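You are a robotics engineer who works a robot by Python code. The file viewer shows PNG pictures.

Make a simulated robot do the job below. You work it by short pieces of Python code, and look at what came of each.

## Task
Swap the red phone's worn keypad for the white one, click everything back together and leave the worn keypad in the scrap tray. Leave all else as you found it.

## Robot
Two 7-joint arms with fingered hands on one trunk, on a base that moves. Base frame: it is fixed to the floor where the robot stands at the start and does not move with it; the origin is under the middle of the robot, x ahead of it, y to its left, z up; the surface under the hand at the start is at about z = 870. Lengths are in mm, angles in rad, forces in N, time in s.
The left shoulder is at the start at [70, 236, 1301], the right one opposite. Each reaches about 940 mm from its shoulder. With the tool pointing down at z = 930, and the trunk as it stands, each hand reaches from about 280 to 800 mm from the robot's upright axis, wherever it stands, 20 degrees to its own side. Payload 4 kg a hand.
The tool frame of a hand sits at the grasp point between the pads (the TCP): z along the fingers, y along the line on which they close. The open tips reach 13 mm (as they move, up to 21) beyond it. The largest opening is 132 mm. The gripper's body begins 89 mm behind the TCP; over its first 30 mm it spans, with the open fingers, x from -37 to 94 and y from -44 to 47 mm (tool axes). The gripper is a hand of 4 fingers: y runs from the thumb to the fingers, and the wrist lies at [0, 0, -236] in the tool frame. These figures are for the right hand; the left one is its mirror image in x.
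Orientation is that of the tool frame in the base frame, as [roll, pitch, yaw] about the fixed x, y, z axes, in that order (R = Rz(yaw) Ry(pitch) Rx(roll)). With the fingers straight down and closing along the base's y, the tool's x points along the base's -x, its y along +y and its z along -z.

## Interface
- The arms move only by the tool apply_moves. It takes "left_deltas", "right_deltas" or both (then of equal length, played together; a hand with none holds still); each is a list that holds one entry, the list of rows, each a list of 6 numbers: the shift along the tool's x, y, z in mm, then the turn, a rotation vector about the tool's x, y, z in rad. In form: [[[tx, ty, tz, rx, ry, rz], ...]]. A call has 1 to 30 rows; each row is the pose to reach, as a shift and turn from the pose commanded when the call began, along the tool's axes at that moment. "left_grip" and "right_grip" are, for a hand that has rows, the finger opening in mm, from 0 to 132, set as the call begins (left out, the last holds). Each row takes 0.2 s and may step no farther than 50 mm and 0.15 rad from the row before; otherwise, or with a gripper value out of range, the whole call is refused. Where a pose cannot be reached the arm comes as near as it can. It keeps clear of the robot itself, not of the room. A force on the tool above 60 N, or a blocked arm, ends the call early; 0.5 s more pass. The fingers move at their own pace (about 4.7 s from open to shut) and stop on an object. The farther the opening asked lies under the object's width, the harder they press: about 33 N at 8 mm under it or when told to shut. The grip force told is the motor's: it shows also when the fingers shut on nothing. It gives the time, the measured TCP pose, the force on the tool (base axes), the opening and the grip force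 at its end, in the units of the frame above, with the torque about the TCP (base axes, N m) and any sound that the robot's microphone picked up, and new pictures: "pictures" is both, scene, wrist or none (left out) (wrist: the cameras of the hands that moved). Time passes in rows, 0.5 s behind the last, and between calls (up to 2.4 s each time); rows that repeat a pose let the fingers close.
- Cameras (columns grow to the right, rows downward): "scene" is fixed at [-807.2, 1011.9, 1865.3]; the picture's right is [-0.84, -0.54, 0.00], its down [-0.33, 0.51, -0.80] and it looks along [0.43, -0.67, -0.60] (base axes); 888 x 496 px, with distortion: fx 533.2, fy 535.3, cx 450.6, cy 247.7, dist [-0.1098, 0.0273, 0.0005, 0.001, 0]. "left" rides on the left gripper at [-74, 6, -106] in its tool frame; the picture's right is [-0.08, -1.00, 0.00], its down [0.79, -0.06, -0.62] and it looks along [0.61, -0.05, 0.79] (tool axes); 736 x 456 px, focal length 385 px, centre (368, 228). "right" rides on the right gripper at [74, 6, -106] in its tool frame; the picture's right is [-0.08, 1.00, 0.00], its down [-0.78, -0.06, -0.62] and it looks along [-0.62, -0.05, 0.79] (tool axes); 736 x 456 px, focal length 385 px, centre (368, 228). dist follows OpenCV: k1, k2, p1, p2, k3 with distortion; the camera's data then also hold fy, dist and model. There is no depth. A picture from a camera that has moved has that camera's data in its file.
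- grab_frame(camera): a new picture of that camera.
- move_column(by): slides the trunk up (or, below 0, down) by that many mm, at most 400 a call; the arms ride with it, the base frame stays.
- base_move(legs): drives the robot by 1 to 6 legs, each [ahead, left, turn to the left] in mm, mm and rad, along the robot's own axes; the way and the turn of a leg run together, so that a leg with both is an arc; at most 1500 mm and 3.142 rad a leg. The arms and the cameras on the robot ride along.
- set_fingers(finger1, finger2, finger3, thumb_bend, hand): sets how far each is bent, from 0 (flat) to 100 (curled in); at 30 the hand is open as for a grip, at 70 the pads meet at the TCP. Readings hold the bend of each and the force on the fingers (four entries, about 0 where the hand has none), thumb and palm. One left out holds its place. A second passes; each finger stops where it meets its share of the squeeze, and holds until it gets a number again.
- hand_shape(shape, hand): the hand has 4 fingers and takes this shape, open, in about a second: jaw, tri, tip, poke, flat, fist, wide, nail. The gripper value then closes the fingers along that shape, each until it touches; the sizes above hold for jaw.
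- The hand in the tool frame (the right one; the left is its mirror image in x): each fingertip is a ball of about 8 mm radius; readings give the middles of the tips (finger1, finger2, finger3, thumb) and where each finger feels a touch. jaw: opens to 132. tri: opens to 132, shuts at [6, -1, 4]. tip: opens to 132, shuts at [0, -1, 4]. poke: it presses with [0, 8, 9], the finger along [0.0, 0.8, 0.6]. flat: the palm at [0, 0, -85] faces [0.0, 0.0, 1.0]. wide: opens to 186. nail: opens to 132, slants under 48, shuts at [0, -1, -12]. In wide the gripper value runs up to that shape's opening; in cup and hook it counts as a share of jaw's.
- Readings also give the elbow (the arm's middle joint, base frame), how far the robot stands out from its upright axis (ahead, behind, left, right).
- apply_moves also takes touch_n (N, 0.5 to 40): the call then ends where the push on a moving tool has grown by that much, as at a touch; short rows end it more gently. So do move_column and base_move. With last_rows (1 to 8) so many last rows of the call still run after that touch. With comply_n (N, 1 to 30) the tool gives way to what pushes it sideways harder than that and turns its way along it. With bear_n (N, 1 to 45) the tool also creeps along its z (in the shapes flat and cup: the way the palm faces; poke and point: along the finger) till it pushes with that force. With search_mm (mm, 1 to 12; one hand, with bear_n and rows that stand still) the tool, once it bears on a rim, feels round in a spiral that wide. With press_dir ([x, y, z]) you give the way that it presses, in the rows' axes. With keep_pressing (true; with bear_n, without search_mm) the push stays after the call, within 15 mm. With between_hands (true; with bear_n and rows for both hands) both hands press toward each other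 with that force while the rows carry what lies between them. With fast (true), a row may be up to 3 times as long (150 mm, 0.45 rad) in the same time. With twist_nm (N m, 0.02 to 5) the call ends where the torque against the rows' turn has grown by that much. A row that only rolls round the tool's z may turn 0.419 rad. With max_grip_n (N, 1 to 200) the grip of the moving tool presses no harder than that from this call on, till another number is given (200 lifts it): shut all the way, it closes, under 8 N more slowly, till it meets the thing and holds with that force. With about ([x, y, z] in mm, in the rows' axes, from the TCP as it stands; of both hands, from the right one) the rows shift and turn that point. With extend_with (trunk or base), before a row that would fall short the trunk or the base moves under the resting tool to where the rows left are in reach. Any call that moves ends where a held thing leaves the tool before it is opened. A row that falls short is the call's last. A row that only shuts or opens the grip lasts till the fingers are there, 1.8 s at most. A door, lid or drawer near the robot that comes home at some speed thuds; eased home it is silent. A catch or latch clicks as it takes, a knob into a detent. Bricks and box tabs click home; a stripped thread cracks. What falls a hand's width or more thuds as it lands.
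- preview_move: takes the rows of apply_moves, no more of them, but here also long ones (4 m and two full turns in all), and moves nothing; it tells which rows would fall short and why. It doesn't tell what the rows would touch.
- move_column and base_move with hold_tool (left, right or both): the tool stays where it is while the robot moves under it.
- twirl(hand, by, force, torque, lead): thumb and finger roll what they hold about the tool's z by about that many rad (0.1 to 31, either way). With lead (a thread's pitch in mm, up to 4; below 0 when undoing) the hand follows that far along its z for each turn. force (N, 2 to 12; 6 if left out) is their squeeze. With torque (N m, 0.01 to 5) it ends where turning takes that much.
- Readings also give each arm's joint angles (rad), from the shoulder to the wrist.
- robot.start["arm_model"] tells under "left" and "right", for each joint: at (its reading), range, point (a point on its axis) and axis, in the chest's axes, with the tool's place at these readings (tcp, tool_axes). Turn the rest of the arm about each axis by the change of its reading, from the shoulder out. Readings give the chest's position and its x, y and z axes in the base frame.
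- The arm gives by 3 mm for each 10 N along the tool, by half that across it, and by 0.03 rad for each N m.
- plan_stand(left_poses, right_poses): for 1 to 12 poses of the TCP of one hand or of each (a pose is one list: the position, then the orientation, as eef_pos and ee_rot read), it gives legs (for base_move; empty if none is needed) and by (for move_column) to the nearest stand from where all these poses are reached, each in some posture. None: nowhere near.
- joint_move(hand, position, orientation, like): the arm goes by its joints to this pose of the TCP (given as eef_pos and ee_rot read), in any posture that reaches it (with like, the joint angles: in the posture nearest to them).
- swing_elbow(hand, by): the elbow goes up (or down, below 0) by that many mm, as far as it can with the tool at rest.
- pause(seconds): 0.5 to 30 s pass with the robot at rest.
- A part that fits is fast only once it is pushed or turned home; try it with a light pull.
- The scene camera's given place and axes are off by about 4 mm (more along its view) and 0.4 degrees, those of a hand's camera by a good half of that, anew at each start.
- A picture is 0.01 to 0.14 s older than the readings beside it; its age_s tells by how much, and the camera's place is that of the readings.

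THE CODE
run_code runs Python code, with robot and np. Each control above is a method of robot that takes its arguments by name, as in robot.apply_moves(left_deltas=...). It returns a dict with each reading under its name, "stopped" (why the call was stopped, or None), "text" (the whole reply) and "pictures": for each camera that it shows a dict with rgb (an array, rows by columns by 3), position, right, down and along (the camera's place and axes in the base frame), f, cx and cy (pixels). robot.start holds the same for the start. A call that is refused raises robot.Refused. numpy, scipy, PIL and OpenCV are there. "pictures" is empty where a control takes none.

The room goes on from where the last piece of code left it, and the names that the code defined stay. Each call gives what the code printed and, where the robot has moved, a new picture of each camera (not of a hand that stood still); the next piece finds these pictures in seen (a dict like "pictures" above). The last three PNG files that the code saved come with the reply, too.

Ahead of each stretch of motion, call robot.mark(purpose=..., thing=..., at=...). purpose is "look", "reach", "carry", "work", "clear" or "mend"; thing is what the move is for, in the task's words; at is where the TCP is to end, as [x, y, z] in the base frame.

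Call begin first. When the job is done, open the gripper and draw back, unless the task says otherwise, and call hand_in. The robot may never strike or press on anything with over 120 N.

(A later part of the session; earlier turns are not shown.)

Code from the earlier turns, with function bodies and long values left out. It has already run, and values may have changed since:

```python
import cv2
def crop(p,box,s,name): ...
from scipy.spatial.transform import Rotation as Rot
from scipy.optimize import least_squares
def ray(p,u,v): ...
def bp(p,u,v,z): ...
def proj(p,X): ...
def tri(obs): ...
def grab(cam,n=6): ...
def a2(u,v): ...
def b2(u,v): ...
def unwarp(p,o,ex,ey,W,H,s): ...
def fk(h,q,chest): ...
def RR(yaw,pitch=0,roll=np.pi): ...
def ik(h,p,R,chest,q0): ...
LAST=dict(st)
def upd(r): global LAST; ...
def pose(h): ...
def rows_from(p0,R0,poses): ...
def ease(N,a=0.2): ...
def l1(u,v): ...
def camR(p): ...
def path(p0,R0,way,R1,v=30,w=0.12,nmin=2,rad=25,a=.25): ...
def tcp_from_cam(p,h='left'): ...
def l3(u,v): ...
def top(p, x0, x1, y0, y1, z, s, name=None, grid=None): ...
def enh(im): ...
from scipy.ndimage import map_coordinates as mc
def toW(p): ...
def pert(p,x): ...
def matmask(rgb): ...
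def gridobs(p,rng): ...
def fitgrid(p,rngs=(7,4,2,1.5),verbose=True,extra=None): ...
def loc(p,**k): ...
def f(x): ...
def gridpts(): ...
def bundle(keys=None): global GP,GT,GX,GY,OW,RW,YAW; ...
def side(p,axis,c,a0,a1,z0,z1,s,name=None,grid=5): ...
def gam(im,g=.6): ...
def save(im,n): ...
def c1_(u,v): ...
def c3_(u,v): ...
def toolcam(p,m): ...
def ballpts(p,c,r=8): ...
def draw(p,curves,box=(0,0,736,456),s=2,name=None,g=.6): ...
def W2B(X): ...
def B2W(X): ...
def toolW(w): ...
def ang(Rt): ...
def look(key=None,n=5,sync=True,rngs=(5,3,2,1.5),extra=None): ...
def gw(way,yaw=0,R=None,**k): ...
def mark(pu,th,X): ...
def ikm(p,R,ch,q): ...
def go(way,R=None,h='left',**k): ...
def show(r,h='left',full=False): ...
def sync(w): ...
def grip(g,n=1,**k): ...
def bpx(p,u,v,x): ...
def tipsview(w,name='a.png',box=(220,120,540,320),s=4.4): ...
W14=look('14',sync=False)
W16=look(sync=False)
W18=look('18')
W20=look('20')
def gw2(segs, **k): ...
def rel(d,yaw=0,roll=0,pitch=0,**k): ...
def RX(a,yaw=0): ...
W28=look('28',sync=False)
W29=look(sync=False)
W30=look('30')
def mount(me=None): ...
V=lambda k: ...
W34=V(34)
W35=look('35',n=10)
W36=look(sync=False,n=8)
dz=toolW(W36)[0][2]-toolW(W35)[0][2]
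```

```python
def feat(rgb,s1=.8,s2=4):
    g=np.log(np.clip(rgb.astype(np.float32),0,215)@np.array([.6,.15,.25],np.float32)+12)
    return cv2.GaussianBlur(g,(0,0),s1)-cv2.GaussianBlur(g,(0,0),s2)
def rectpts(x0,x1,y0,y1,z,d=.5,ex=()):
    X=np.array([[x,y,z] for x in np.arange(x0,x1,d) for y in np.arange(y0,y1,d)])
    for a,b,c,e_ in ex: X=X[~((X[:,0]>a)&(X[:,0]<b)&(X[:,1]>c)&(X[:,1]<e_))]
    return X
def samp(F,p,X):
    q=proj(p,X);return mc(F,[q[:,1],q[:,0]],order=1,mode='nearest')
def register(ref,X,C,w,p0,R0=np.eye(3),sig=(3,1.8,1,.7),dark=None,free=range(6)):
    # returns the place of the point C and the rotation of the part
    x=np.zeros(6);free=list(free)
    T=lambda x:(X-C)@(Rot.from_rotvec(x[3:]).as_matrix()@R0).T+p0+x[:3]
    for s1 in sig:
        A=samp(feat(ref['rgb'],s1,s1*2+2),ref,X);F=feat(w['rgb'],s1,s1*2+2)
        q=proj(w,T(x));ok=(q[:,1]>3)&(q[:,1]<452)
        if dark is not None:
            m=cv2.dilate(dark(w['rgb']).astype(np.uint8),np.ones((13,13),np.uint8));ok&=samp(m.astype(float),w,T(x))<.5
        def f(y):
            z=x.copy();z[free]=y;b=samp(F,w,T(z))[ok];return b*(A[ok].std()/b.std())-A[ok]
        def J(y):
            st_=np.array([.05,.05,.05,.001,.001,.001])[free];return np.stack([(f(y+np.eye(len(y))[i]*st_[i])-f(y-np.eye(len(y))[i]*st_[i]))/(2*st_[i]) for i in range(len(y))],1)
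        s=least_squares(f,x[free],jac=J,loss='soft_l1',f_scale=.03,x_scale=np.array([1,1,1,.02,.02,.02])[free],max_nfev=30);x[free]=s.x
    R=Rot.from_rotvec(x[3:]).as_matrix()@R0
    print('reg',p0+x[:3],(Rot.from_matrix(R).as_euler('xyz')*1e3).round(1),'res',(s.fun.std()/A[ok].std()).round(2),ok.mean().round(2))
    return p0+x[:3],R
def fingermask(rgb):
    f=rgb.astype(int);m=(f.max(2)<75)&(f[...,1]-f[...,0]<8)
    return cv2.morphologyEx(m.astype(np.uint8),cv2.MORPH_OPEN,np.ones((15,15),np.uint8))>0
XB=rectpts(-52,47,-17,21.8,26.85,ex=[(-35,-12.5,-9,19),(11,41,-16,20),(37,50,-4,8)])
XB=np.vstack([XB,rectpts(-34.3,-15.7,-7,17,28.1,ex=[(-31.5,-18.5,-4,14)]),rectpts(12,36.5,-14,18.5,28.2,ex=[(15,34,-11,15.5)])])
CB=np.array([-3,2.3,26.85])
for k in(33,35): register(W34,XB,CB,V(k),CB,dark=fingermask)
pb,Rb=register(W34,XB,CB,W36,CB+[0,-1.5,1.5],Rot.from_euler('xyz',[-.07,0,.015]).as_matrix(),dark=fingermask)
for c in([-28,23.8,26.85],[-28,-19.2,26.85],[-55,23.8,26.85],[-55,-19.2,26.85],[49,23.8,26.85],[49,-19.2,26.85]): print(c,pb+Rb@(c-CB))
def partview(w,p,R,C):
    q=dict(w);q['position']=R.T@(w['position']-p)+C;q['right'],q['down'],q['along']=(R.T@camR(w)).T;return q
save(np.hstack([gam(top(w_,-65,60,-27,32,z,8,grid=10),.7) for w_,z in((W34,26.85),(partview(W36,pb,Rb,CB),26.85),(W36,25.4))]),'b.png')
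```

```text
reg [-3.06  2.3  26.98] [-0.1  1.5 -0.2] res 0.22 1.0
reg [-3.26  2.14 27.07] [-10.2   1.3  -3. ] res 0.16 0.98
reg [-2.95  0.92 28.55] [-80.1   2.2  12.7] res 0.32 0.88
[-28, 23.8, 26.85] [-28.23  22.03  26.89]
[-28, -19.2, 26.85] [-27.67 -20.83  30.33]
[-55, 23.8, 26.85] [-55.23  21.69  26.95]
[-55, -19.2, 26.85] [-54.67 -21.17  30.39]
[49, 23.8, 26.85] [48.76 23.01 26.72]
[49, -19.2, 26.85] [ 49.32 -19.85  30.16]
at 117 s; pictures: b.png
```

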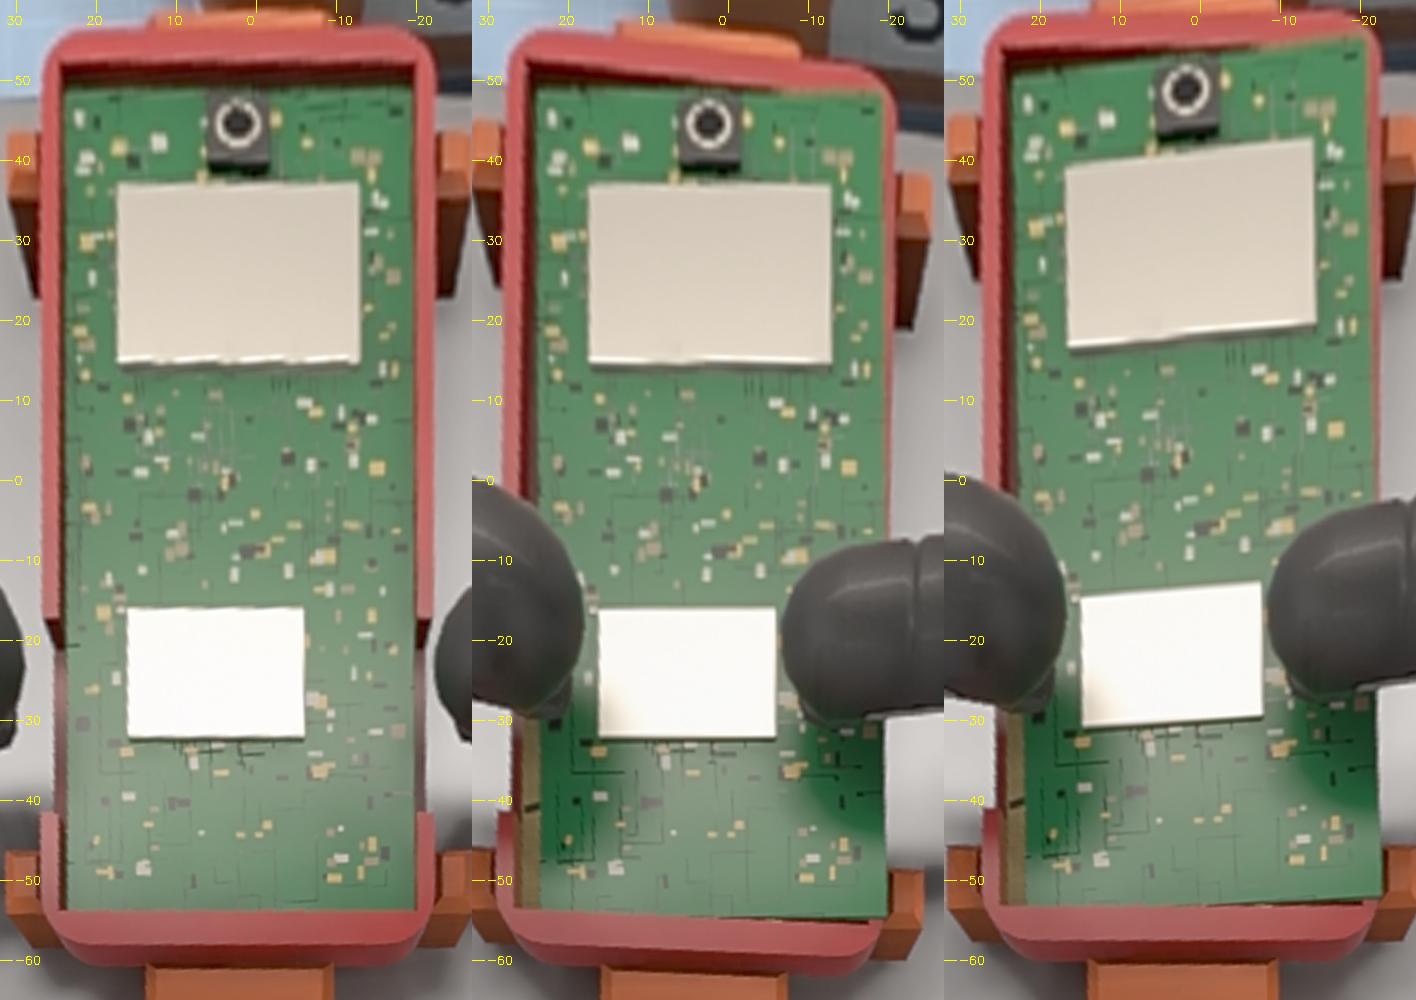

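```python
sync(W36)
mark('mend',"red phone's board",[-27,0.2,23.6])
gw([[-27.5,1,29.5],[-27,0.4,28]],R=RX(-.058,.008),grip=39.5,nmin=5,hold=1)
W37=look(n=8)
def nailview(ws,name='a.png',x=-3.):
    out=[]
    for w in ws:
        tc=toolcam(w,mount())
        im=unwarp(tc,np.array([x,35,6.]),np.array([0,-1.,0]),np.array([0,0,-1.]),70,16,20).copy();im=gam(im,.45)
        for y in range(-34,35,2):
            u=int((35-y)*20);cv2.line(im,(u,0),(u,8),(255,255,0),1);cv2.putText(im,str(y),(u-10,20),0,.35,(255,0,0),1)
        for z in range(-9,6,1):
            v=int((6-z)*20);cv2.line(im,(690,v),(700,v),(255,255,0),1);cv2.putText(im,str(z),(702,v+4),0,.35,(255,0,0),1)
        out.append(im)
    save(np.vstack(out),name)
nailview([W35,W37,W34])
```

```text
clock=118.3; stopped=None; wrist_force=[-0.7, 0.5, -0.5]; torque=[0.0, -0.01, 0.02]; grip_width=37.4; grasp_force=0.2; finger forces=[0.0, 0.0, 0.0, 0.0, 0.0, 0.0]; fingertips=[[-22.8, 103.6, -12.5], [-0.3, 27.9, -10.9], [23.5, 102.0, -11.7], [0.0, -29.4, -12.2]] eefW [-27.12   1.47  28.8 ]
   cmd [628.47 177.44 905.6 ]
fit n 544 med 0.041 inl 1.0
vision TCP W [-27.44   0.53  28.62] ang mrad [-56.2  -0.6   3.7] | cam reading [-28.82  -0.39  28.75] | eef [-27.12   1.47  28.8 ] [-53.6  -1.    5.6] | cmd [-27.    0.4  28. ] [-58.   0.   8.]
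at 118 s; pictures: scene, left, a.png
```

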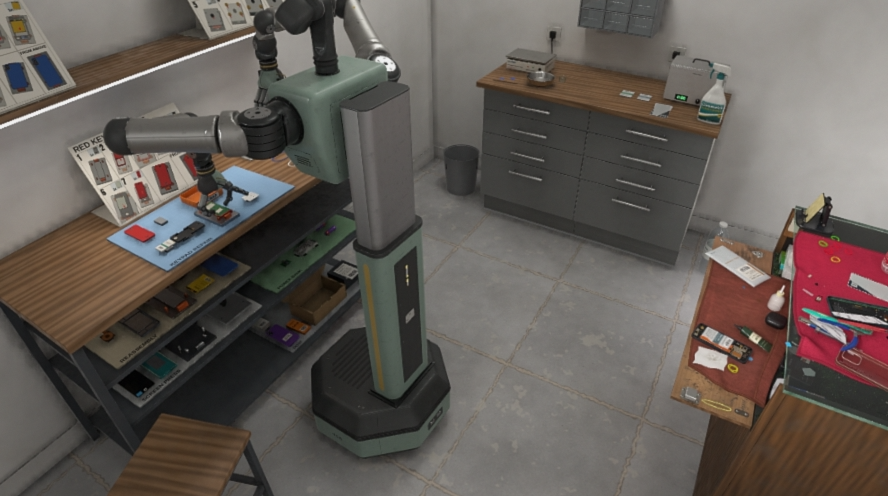

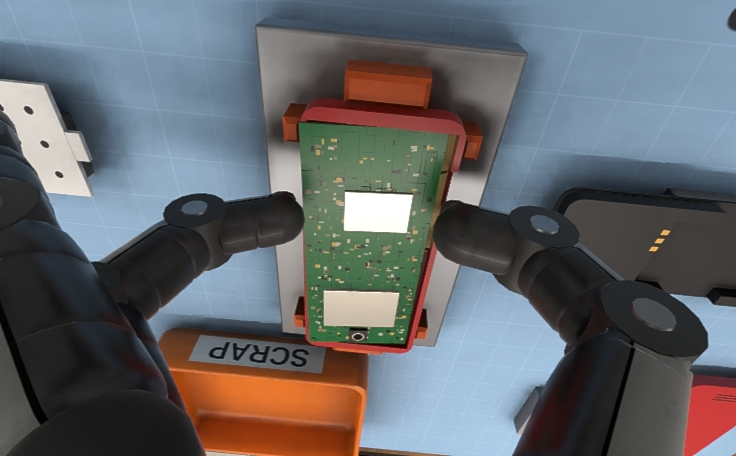

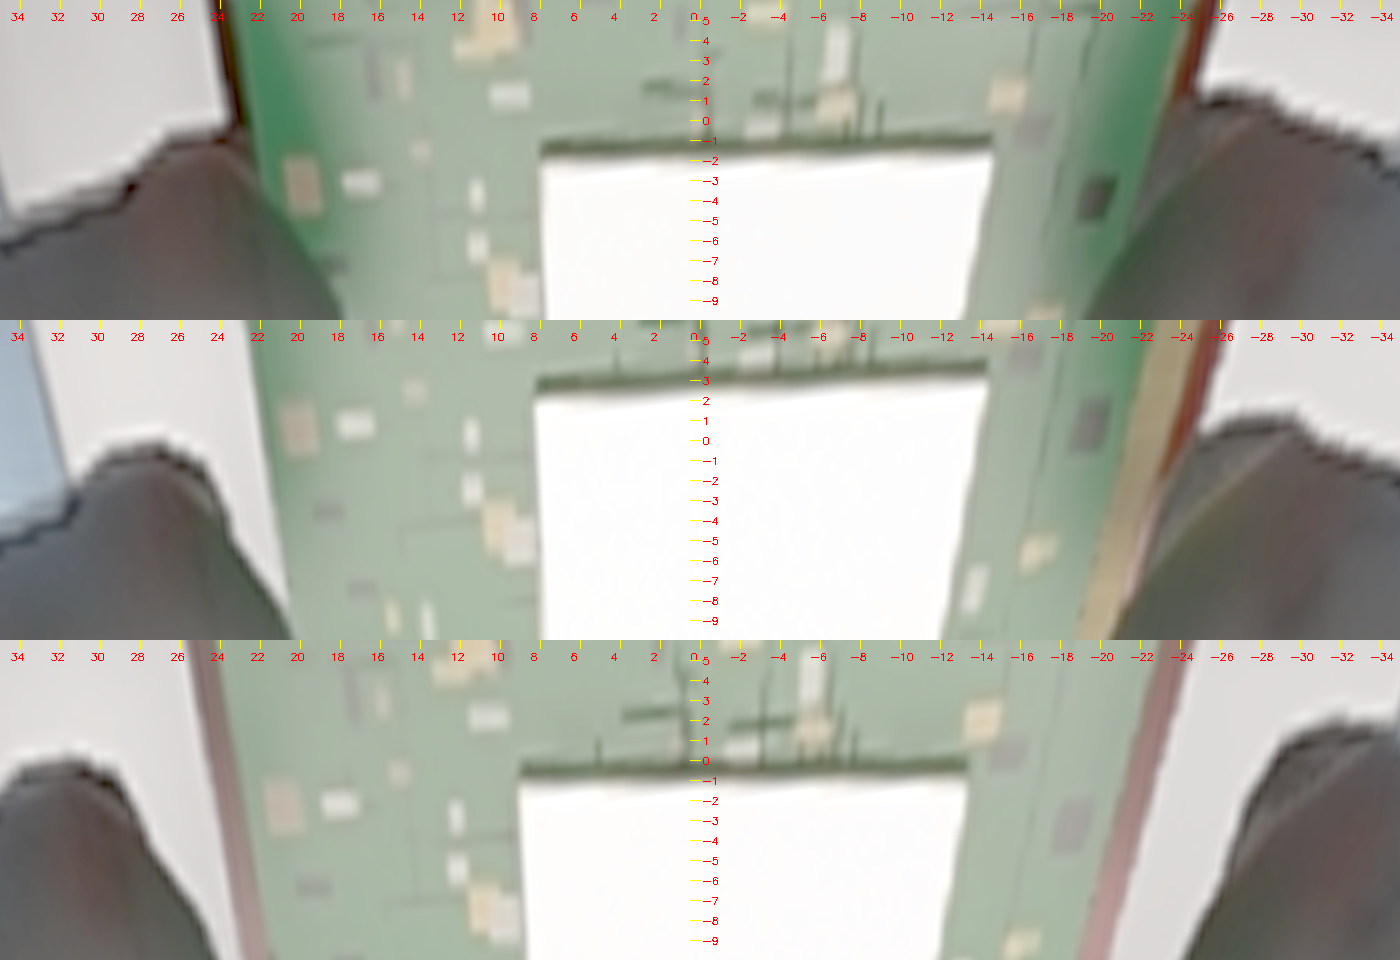

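```python
rel([[0,-.7,-1],[0,-.8,-3]],v=1.5,hold=0)
w=look()
p,Rt=toolW(w);print('nails',p+Rt@[0,23.3,-3.2],p+Rt@[0,-23.4,-3.2])
```

```text
clock=119.1; stopped=None; wrist_force=[0.7, -0.7, -0.2]; torque=[0.0, -0.05, 0.01]; grip_width=37.4; grasp_force=0.1; finger forces=[0.0, 0.0, 0.1, 0.0, 0.1, 0.0]; fingertips=[[-22.8, 103.6, -12.5], [-0.3, 27.9, -10.9], [23.5, 102.0, -11.7], [0.0, -29.4, -12.2]] eefW [-26.8   -0.15  23.9 ]
   cmd [628.06 176.75 903.22]
fit n 526 med 0.043 inl 1.0
vision TCP W [-26.94  -0.45  25.72] ang mrad [-55.8  -0.6   4.6] | cam reading [-27.68   0.23  25.46] | eef [-26.8   -0.15  23.9 ] [-53.6  -1.    5.6] | cmd [-27.44  -0.27  25.62] [-56.2  -0.6   3.7]
nails [-26.84 -23.54  30.22] [-27.05  23.09  27.61]
at 119 s; pictures: scene
```

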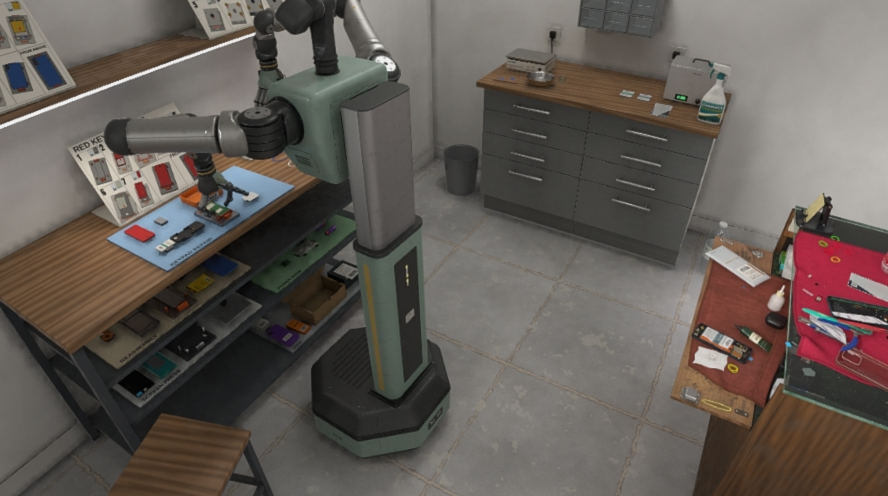

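```python
rel([0,0,-2.6],v=1,hold=2)
w=look(sync=False)
p,Rt=toolW(w);print('nails',p+Rt@[0,23.3,-3.2],p+Rt@[0,-23.4,-3.2])
def touchW(w,r=None):
    p,Rt=toolW(w);t=(r or LAST).get('left_touch')
    if t: print('touch W',[None if x is None else p+Rt@np.array(x) for x in t])
register(W34,XB,CB,w,pb,Rb,dark=fingermask);nailview([W37,w])
```

```text
clock=120.4; stopped=None; wrist_force=[0.0, 0.8, 1.1]; mean force=[-0.33, 0.8, 2.18]; torque=[0.05, 0.0, 0.0]; grip_width=37.7; grasp_force=0.2; finger forces=[0.0, 0.0, 0.1, 0.0, 1.9, 0.0]; fingertips=[[-22.8, 103.6, -12.5], [-0.3, 27.9, -10.9], [23.5, 102.0, -11.7], [0.3, -29.1, -13.5]]; touch=[None, None, None, [0.4, -23.0, -2.9]] eefW [-27.79  -0.    24.1 ]
   cmd [628.57 176.59 900.72]
fit n 509 med 0.042 inl 1.0
vision TCP W [-27.52  -0.74  23.42] ang mrad [-54.8  -0.6   4.9] | cam reading [-26.62  -0.52  24.1 ] | eef [-27.79  -0.    24.1 ] [-53.6  -2.    5.6] | cmd [-26.94  -0.45  23.12] [-55.8  -0.6   4.6]
nails [-27.41 -23.83  27.9 ] [-27.64  22.8   25.34]
reg [-2.87  0.93 28.45] [-80.5   0.6  13. ] res 0.22 1.0
at 120 s; pictures: scene, a.png
```

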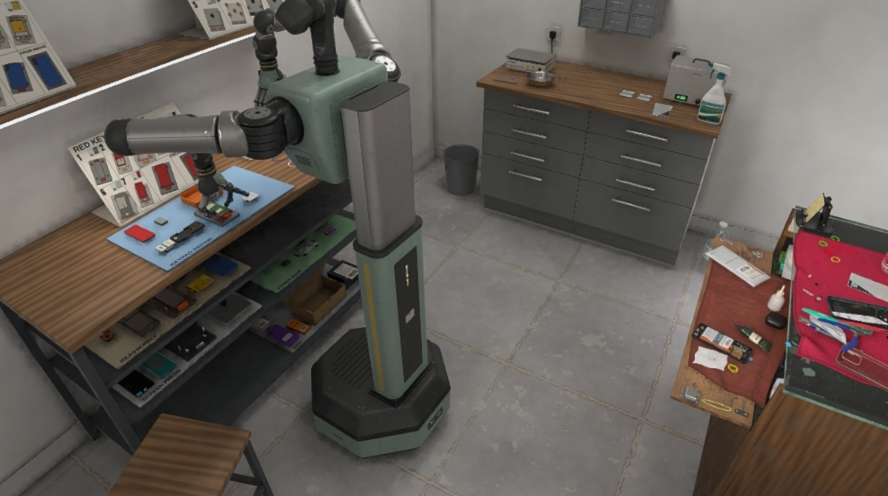

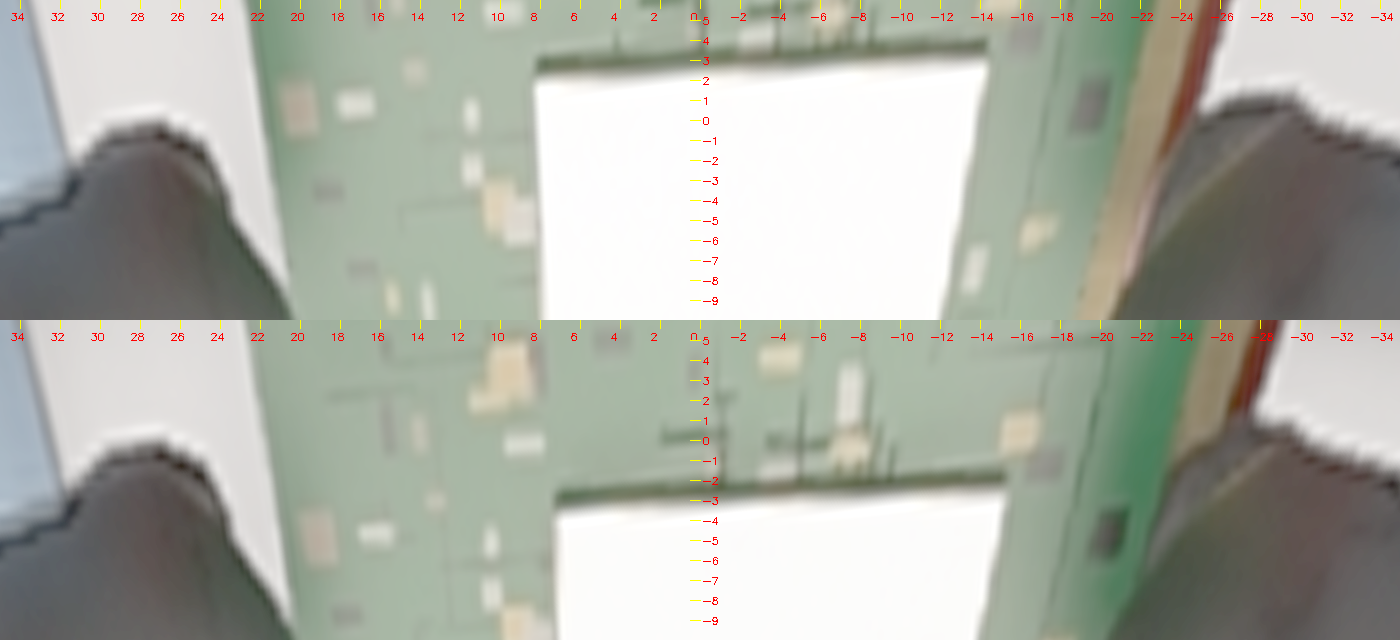

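```python
r=grip(24,n=6,max_grip_n=6)
W38=look(n=8,sync=False);touchW(W38,r)
pb,Rb=register(W34,XB,CB,W38,pb,Rb,dark=fingermask);nailview([w,W38,W35])
for c in([-28,23.8,26.85],[-28,-19.2,26.85],[49,23.8,26.85],[49,-19.2,26.85]): print(c,pb+Rb@(c-CB))
```

```text
clock=122.5; stopped=None; wrist_force=[0.0, 1.4, 2.8]; mean force=[-0.09, 1.25, 2.81]; torque=[-0.04, 0.04, 0.01]; grip_width=36.8; grasp_force=5.1; finger forces=[0.0, 6.3, 0.0, 0.0, 6.2, 0.1]; fingertips=[[-22.8, 92.0, -2.9], [-0.5, 25.5, -12.6], [23.4, 84.8, -0.2], [-0.5, -27.7, -12.2]]; touch=[None, [-1.3, 21.7, -4.7], None, [2.6, -21.7, -2.8]] eefW [-27.69   0.09  24.5 ]
fit n 496 med 0.042 inl 1.0
vision TCP W [-27.39  -0.59  23.81] ang mrad [-56.7  -1.1   5. ] | cam reading [-26.55  -0.3   24.43] | eef [-27.69   0.09  24.5 ] [-55.6  -2.    2.6] | cmd [-26.94  -0.45  23.12] [-55.8  -0.6   4.6]
touch W [None, array([-28.59, -22.  ,  29.73]), None, array([-24.9 ,  21.24,  25.38])]
reg [-2.84 -0.39 28.51] [-81.2  -0.   10.6] res 0.23 0.98
[-28, 23.8, 26.85] [-28.06  20.78  26.76]
[-28, -19.2, 26.85] [-27.61 -22.08  30.25]
[49, 23.8, 26.85] [48.93 21.59 26.76]
[49, -19.2, 26.85] [ 49.39 -21.26  30.25]
at 123 s; pictures: scene, a.png
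```

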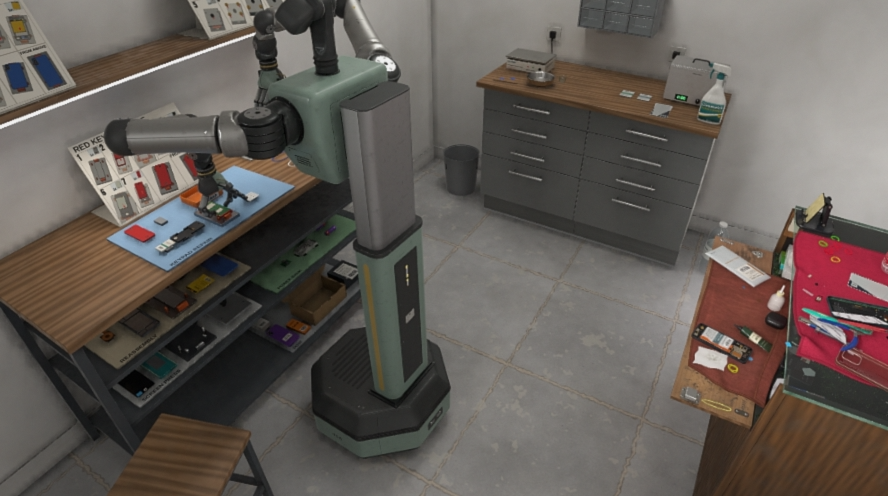

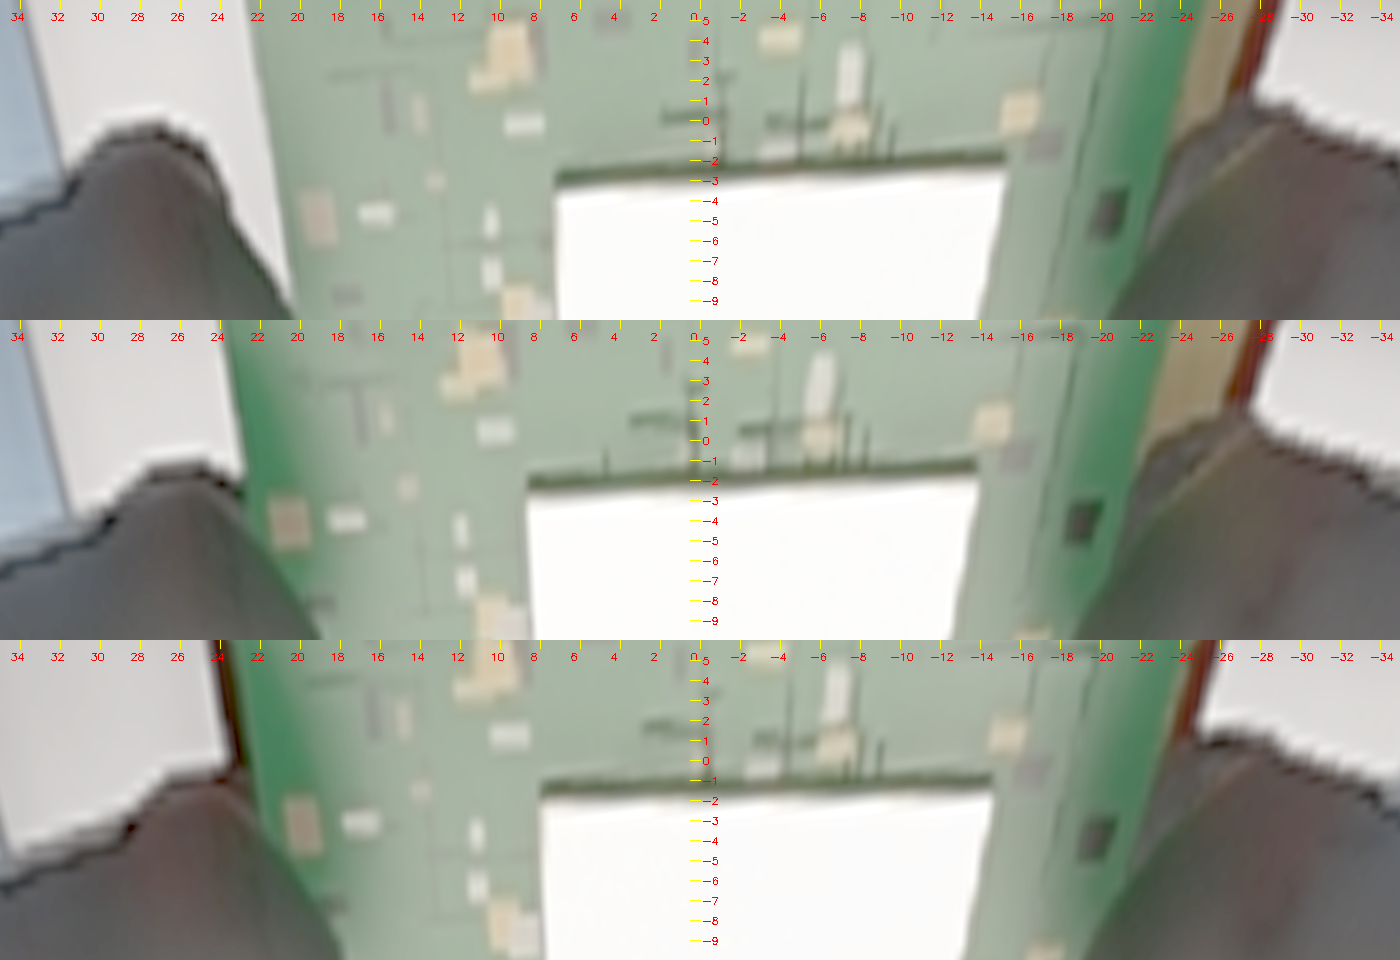

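```python
def inhand(w,p,R,say=True):
    pt,Rt=toolW(w);a,b=Rt.T@(p-pt),Rt.T@R
    if say: print('   in hand',a,(Rot.from_matrix(RR(0)@b).as_euler('xyz')*1e3).round(1))
    return a,b
def predict(w,H):
    pt,Rt=toolW(w);return pt+Rt@H[0],Rt@H[1]
HB=inhand(W38,pb,Rb)
mark('work',"red phone's board",[-27.3,-.5,30])
rel([0,0,6.5],v=1.3,hold=0,max_grip_n=8)
W39=look(n=8,sync=False);touchW(W39)
pb,Rb=register(W34,XB,CB,W39,*predict(W39,HB),dark=fingermask,sig=(5,3,1.8,1,.7));HB=inhand(W39,pb,Rb);nailview([W38,W39])
for c in([-28,23.8,26.85],[-28,-19.2,26.85],[49,23.8,26.85],[49,-19.2,26.85]): print(c,pb+Rb@(c-CB))
```

```text
in hand [24.56  0.18 -4.67] [-24.5   0.7   5.6]
clock=124.3; stopped=stopped in row 7 (left hand): the held thing left the tool; the commanded pose is now the measured one; wrist_force=[-0.7, 0.4, 0.2]; torque=[-0.03, 0.03, 0.01]; grip_width=23.5; grasp_force=0.1; finger forces=[0.0, 0.0, 0.1, 0.0, 0.1, 0.0]; fingertips=[[-23.0, 90.7, -3.1], [0.7, 17.3, -11.6], [22.2, 88.7, -2.1], [-0.3, -21.3, -14.1]] eefW [-26.63  -0.76  28.3 ]
   EXTRA {'stopped in row 7 (left hand)': 'the held thing left the tool; the commanded pose is now the measured one'}
   cmd [628.9 176.3 905.9]
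fit n 519 med 0.046 inl 1.0
vision TCP W [-26.8   -0.4   28.98] ang mrad [-56.2  -0.1   4.7] | cam reading [-27.41  -0.79  29.5 ] | eef [-26.63  -0.76  28.3 ] [-55.6   0.    2.6] | cmd [-26.63  -0.76  28.3 ] [-55.6   0.    2.6]
touch W [None, array([-28.  , -21.81,  34.89]), None, array([-24.31,  21.43,  30.56])]
reg [-2.87 -0.14 28.56] [-82.7   0.9   1.6] res 0.32 0.87
   in hand [23.94 -0.17  0.41] [-26.4   1.2  -3. ]
[-28, 23.8, 26.85] [-27.9   21.25  26.81]
[-28, -19.2, 26.85] [-27.83 -21.6   30.36]
[49, 23.8, 26.85] [49.1  21.37 26.74]
[49, -19.2, 26.85] [ 49.17 -21.48  30.29]
at 124 s; pictures: scene, left, a.png
```

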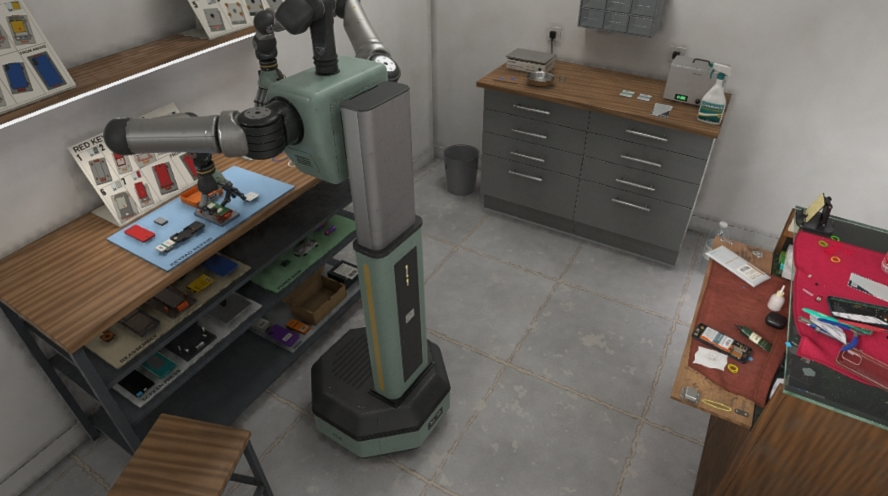

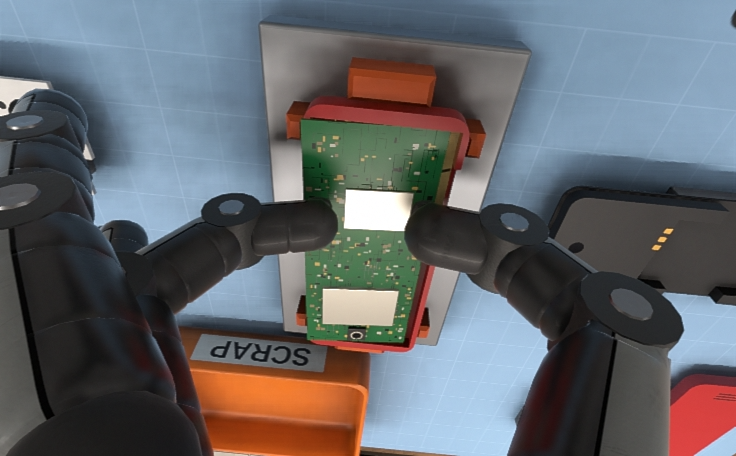

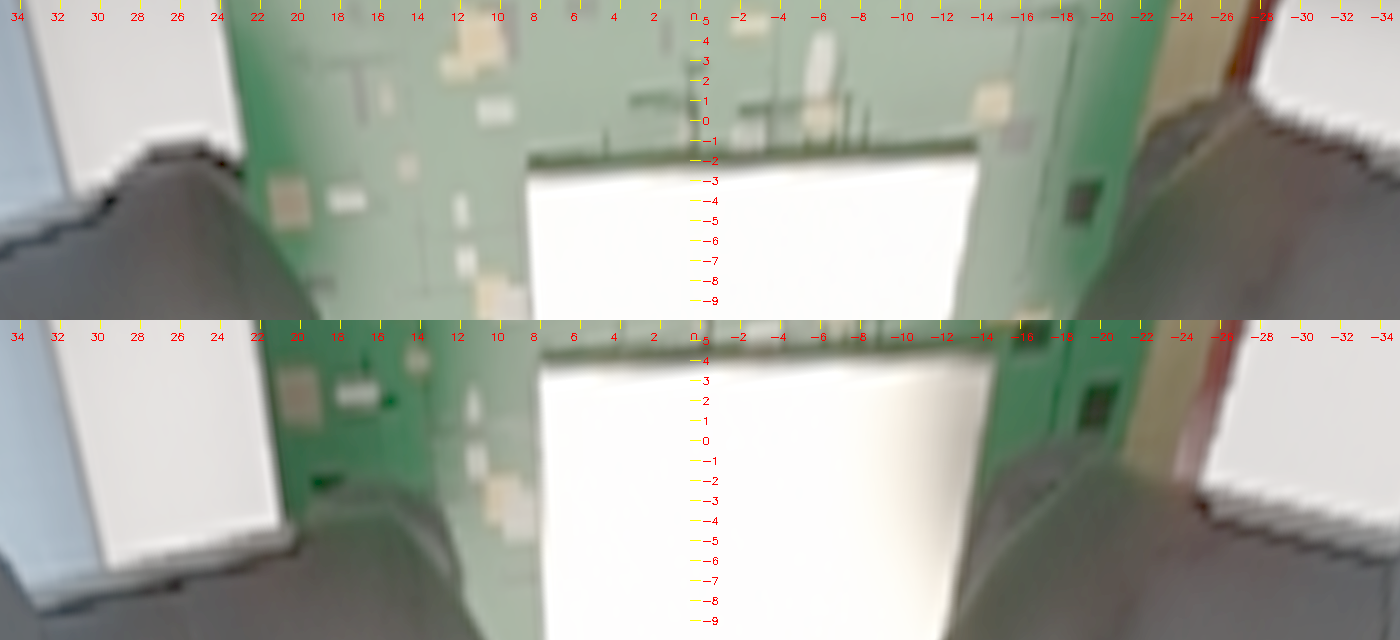

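```python
def nailzoom(items,name='a.png',x=-3.,s=20):
    out=[]
    for lab,w,yf,yt in items:
        tc=toolcam(w,mount());row=[]
        for y1 in(yf+12,yt+6):
            im=unwarp(tc,np.array([x,y1,3.]),np.array([0,-1.,0]),np.array([0,0,-1.]),18,10,s);im=gam(np.clip(im*1.8,0,255),.5).copy()
            for y in range(int(y1)-17,int(y1),2):
                u=int((y1-y)*s);cv2.line(im,(u,0),(u,6),(255,0,0),1);cv2.putText(im,str(y),(u-10,16),0,.35,(255,0,0),1)
            for z in range(-6,3):
                v=int((3-z)*s)
                for u in range(0,18*s,20): cv2.circle(im,(u,v),0,(255,255,0),-1)
                cv2.putText(im,str(z),(2,v+4),0,.35,(255,0,0),1)
            cv2.putText(im,lab,(40,10*s-8),0,.5,(255,255,255),1);row.append(im)
        out.append(np.hstack(row))
    if len(out)%2: out.append(out[-1]*0)
    save(np.vstack([np.hstack(out[i:i+2]) for i in range(0,len(out),2)]),name)
nailzoom([('14 free',W14,20,-21),('16 batt',W16,17,-17),('18 batt',W18,17,-17),('28 frame',W28,22,-23),('29 frame',W29,22,-23),('30 frame',W30,22,-23),('35 board',W35,21,-22),('37 free',W37,23,-23),('stand',w,23,-23),('38 board',W38,22,-21),('39 free',W39,13,-14),('20 free',W20,20,-21)])
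crop(gam(np.clip(W39['rgb']*1.8,0,255),.5),(290,185,450,255),9,'b.png')
```

```text
at 124 s; pictures: a.png, b.png
```

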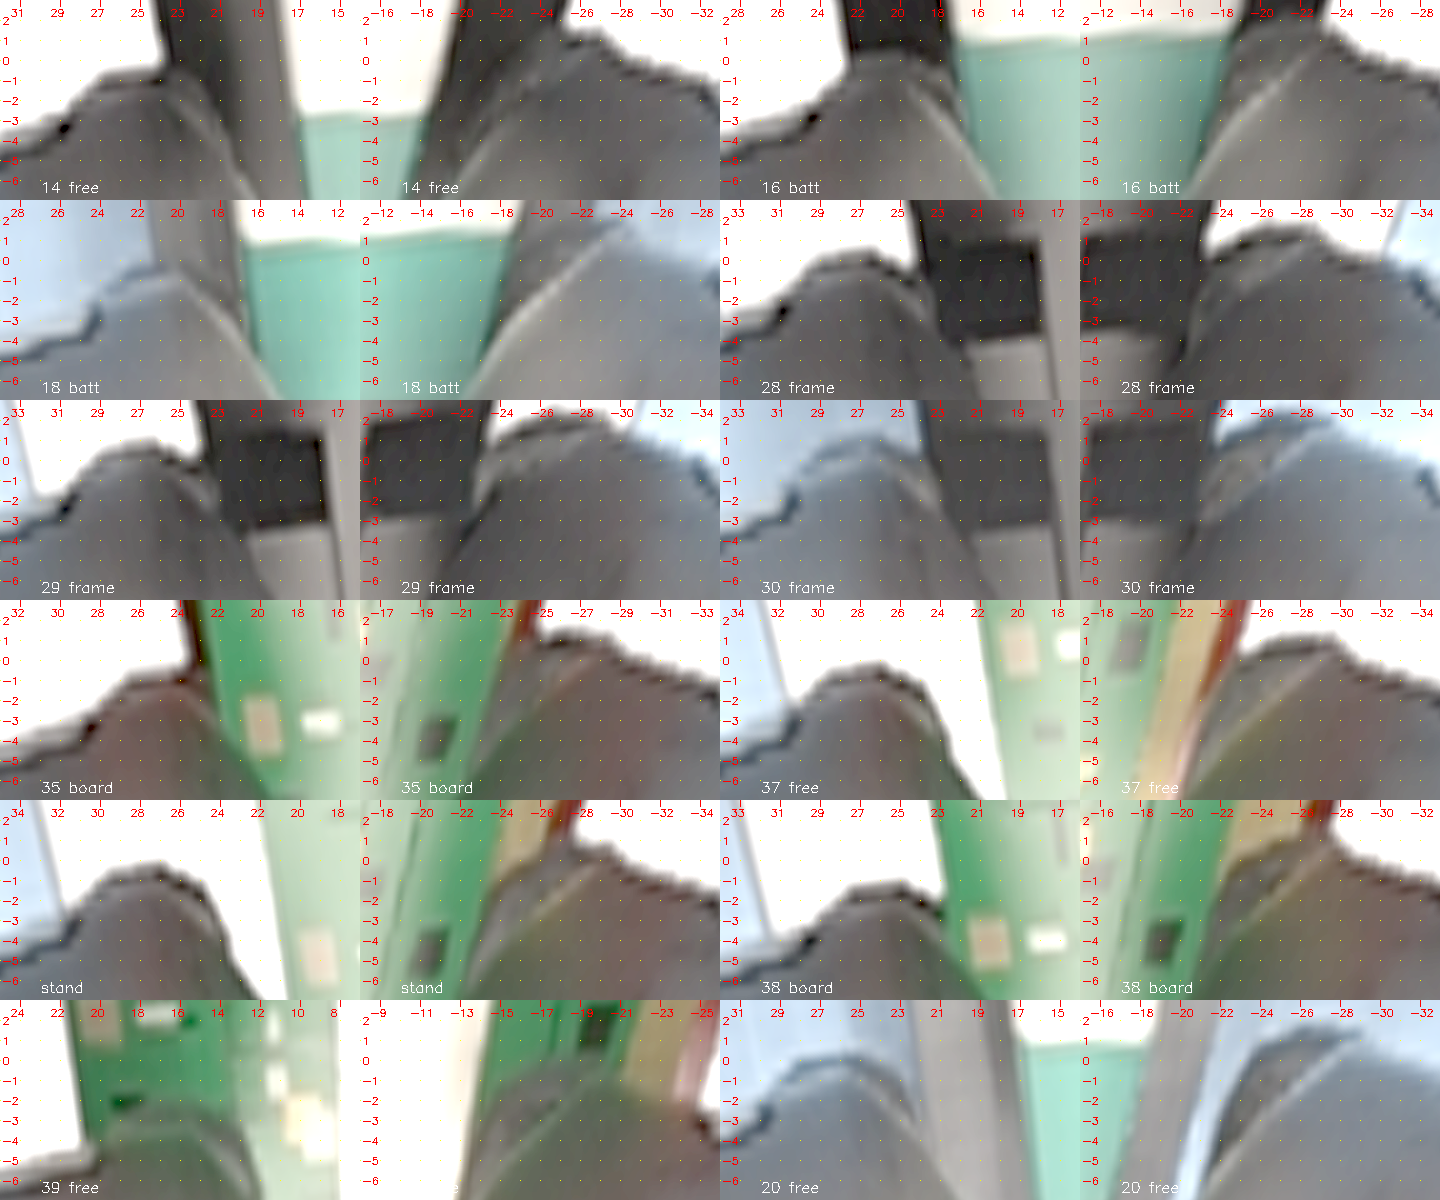

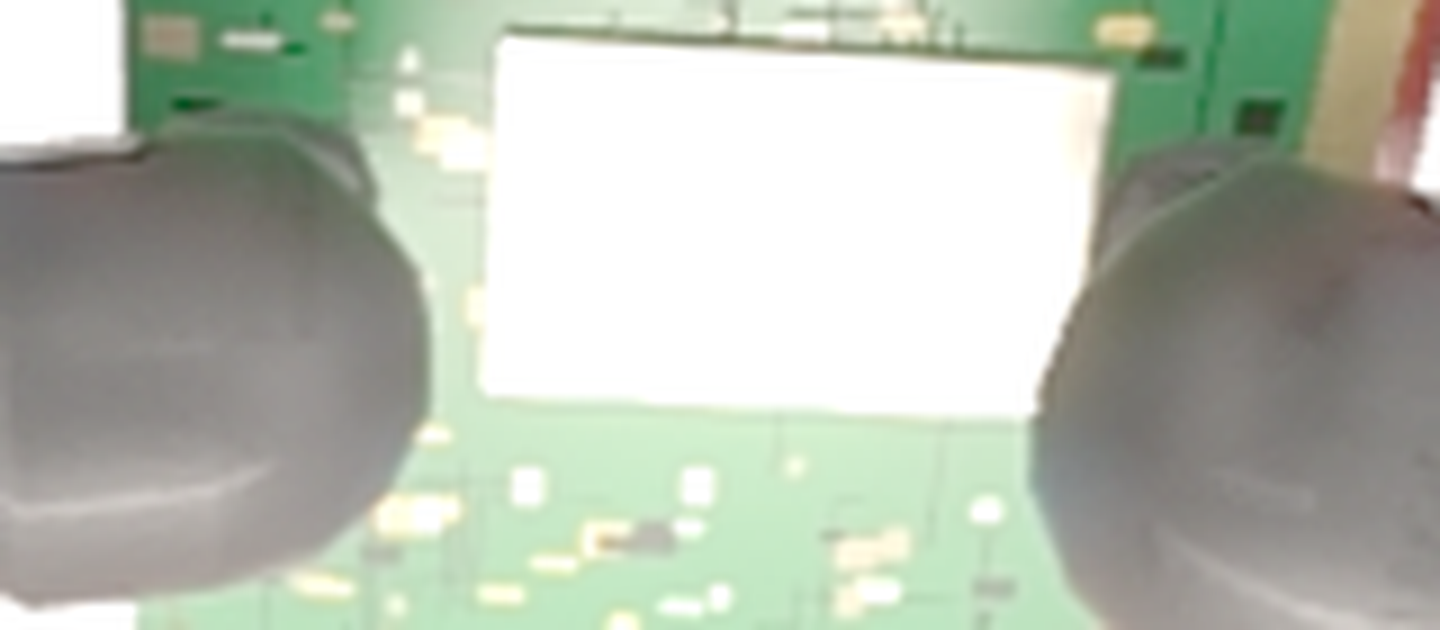

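```python
sync(W39)
mark('mend',"red phone's board",[-27,-1.4,22.4])
gw([[-26.8,-.8,29.8],[-26.8,-1.2,29.3],[-26.8,-1.2,26.5]],R=RX(-.042,.003),grip=41,nmin=6,hold=0)
W40=look(n=8)
pb,Rb=register(W34,XB,CB,W40,pb,Rb,dark=fingermask)
nailzoom([('37 free',W37,23,-23),('40',W40,23,-23)])
```

```text
clock=125.9; stopped=None; wrist_force=[-0.4, 0.3, -0.6]; torque=[-0.02, 0.05, 0.03]; grip_width=39.6; grasp_force=0.0; finger forces=[0.0, 0.0, 0.0, 0.0, 0.1, 0.1]; fingertips=[[-23.0, 101.0, -12.0], [0.5, 28.3, -10.5], [23.2, 103.4, -11.5], [0.0, -30.1, -11.6]] eefW [-26.63  -0.86  27.1 ]
   cmd [628.75 175.85 904.1 ]
fit n 540 med 0.048 inl 1.0
vision TCP W [-26.9   -1.75  27.13] ang mrad [-45.1  -2.1   5.6] | cam reading [-26.53  -1.69  26.74] | eef [-26.63  -0.86  27.1 ] [-45.6  -2.    4.6] | cmd [-26.8  -1.2  26.5] [-42.   0.   3.]
reg [-2.86 -0.14 28.57] [-81.5   1.3   1.9] res 0.21 1.0
at 126 s; pictures: scene, left, a.png
```

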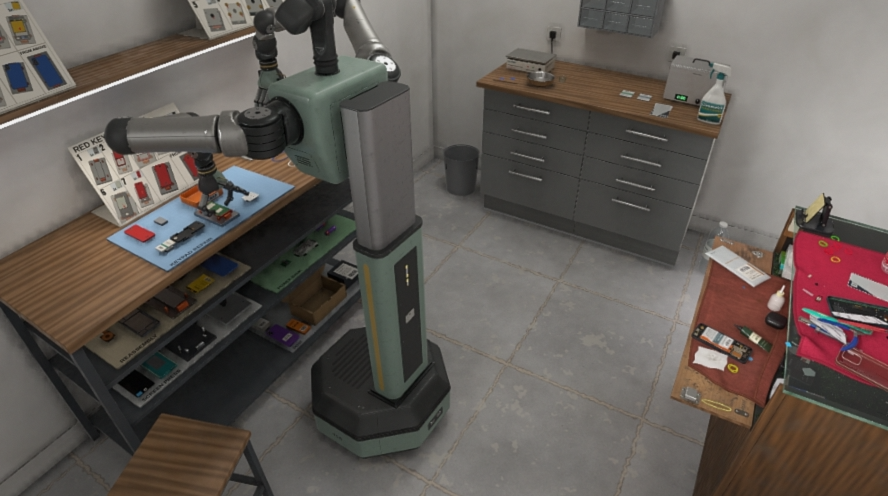

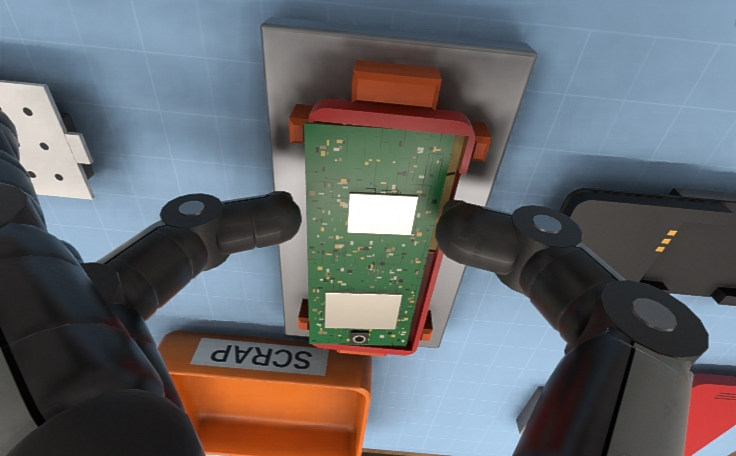

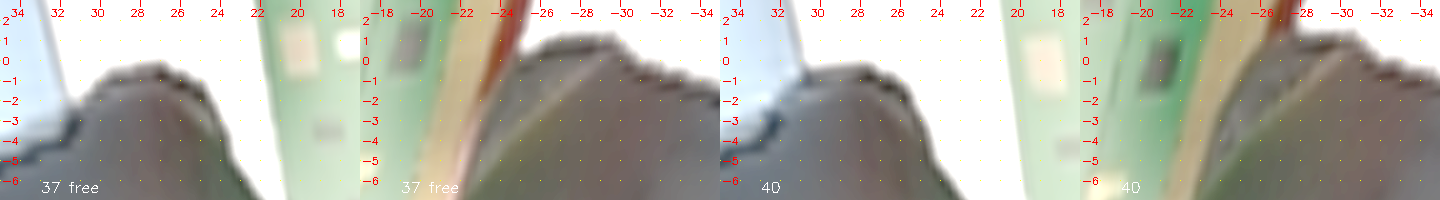

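```python
rel([0,0,-5.6],v=1.5,hold=1)
r=rel([0,.6,0],grip=26,max_grip_n=9,nmin=4,hold=3)
W41=look(n=8,sync=False);touchW(W41,r)
pb,Rb=register(W34,XB,CB,W41,pb,Rb,dark=fingermask);nailzoom([('38',W38,22,-21),('41',W41,22,-21)])
def corners():
    print([ (pb+Rb@(c-CB))[1:] for c in([-28,23.8,26.85],[-28,-19.2,26.85],[49,23.8,26.85],[49,-19.2,26.85])])
corners();HB=inhand(W41,pb,Rb)
```

```text
clock=127.1; stopped=None; wrist_force=[0.9, 1.3, 3.5]; torque=[0.12, 0.03, -0.01]; grip_width=40.6; grasp_force=0.0; finger forces=[0.0, 0.2, 0.0, 0.0, 4.2, 0.0]; fingertips=[[-23.0, 101.0, -12.0], [0.5, 28.3, -10.5], [23.2, 103.4, -11.5], [-0.2, -30.2, -13.4]]; touch=[None, None, None, [-0.8, -23.4, -4.2]] eefW [-26.79   0.05  21.7 ]
   cmd [628.67 175.3  899.13]
clock=129.1; stopped=None; wrist_force=[1.3, 2.5, 5.4]; mean force=[0.42, 2.0, 5.49]; torque=[0.0, -0.04, -0.02]; grip_width=36.0; grasp_force=8.7; finger forces=[0.0, 11.3, 0.0, 0.0, 11.0, 0.1]; fingertips=[[-23.6, 77.6, 3.7], [-0.3, 24.1, -12.2], [23.1, 85.5, 1.1], [0.4, -27.7, -12.8]]; touch=[None, [0.1, 21.2, -5.8], None, [-2.1, -21.7, -4.0]] eefW [-27.16   0.67  23.7 ]
   cmd [628.64 175.9  899.13]
fit n 475 med 0.055 inl 1.0
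vision TCP W [-26.34  -0.21  23.14] ang mrad [-44.3  -3.1   4.9] | cam reading [-27.48  -1.4   23.56] | eef [-27.16   0.67  23.7 ] [-42.6  -4.    3.6] | cmd [-26.9   -1.15  21.53] [-45.1  -2.1   5.6]
touch W [None, array([-26.16, -21.13,  29.88]), None, array([-28.56,  21.64,  26.17])]
reg [-2.89  0.29 28.47] [-80.8  -1.5  -4.1] res 0.22 0.98
[array([21.82, 26.7 ]), array([-21.04,  30.17]), array([21.51, 26.81]), array([-21.35,  30.28])]
   in hand [23.47 -0.15 -5.27] [-36.6   2.   -9. ]
at 129 s; pictures: scene, left, a.png
```

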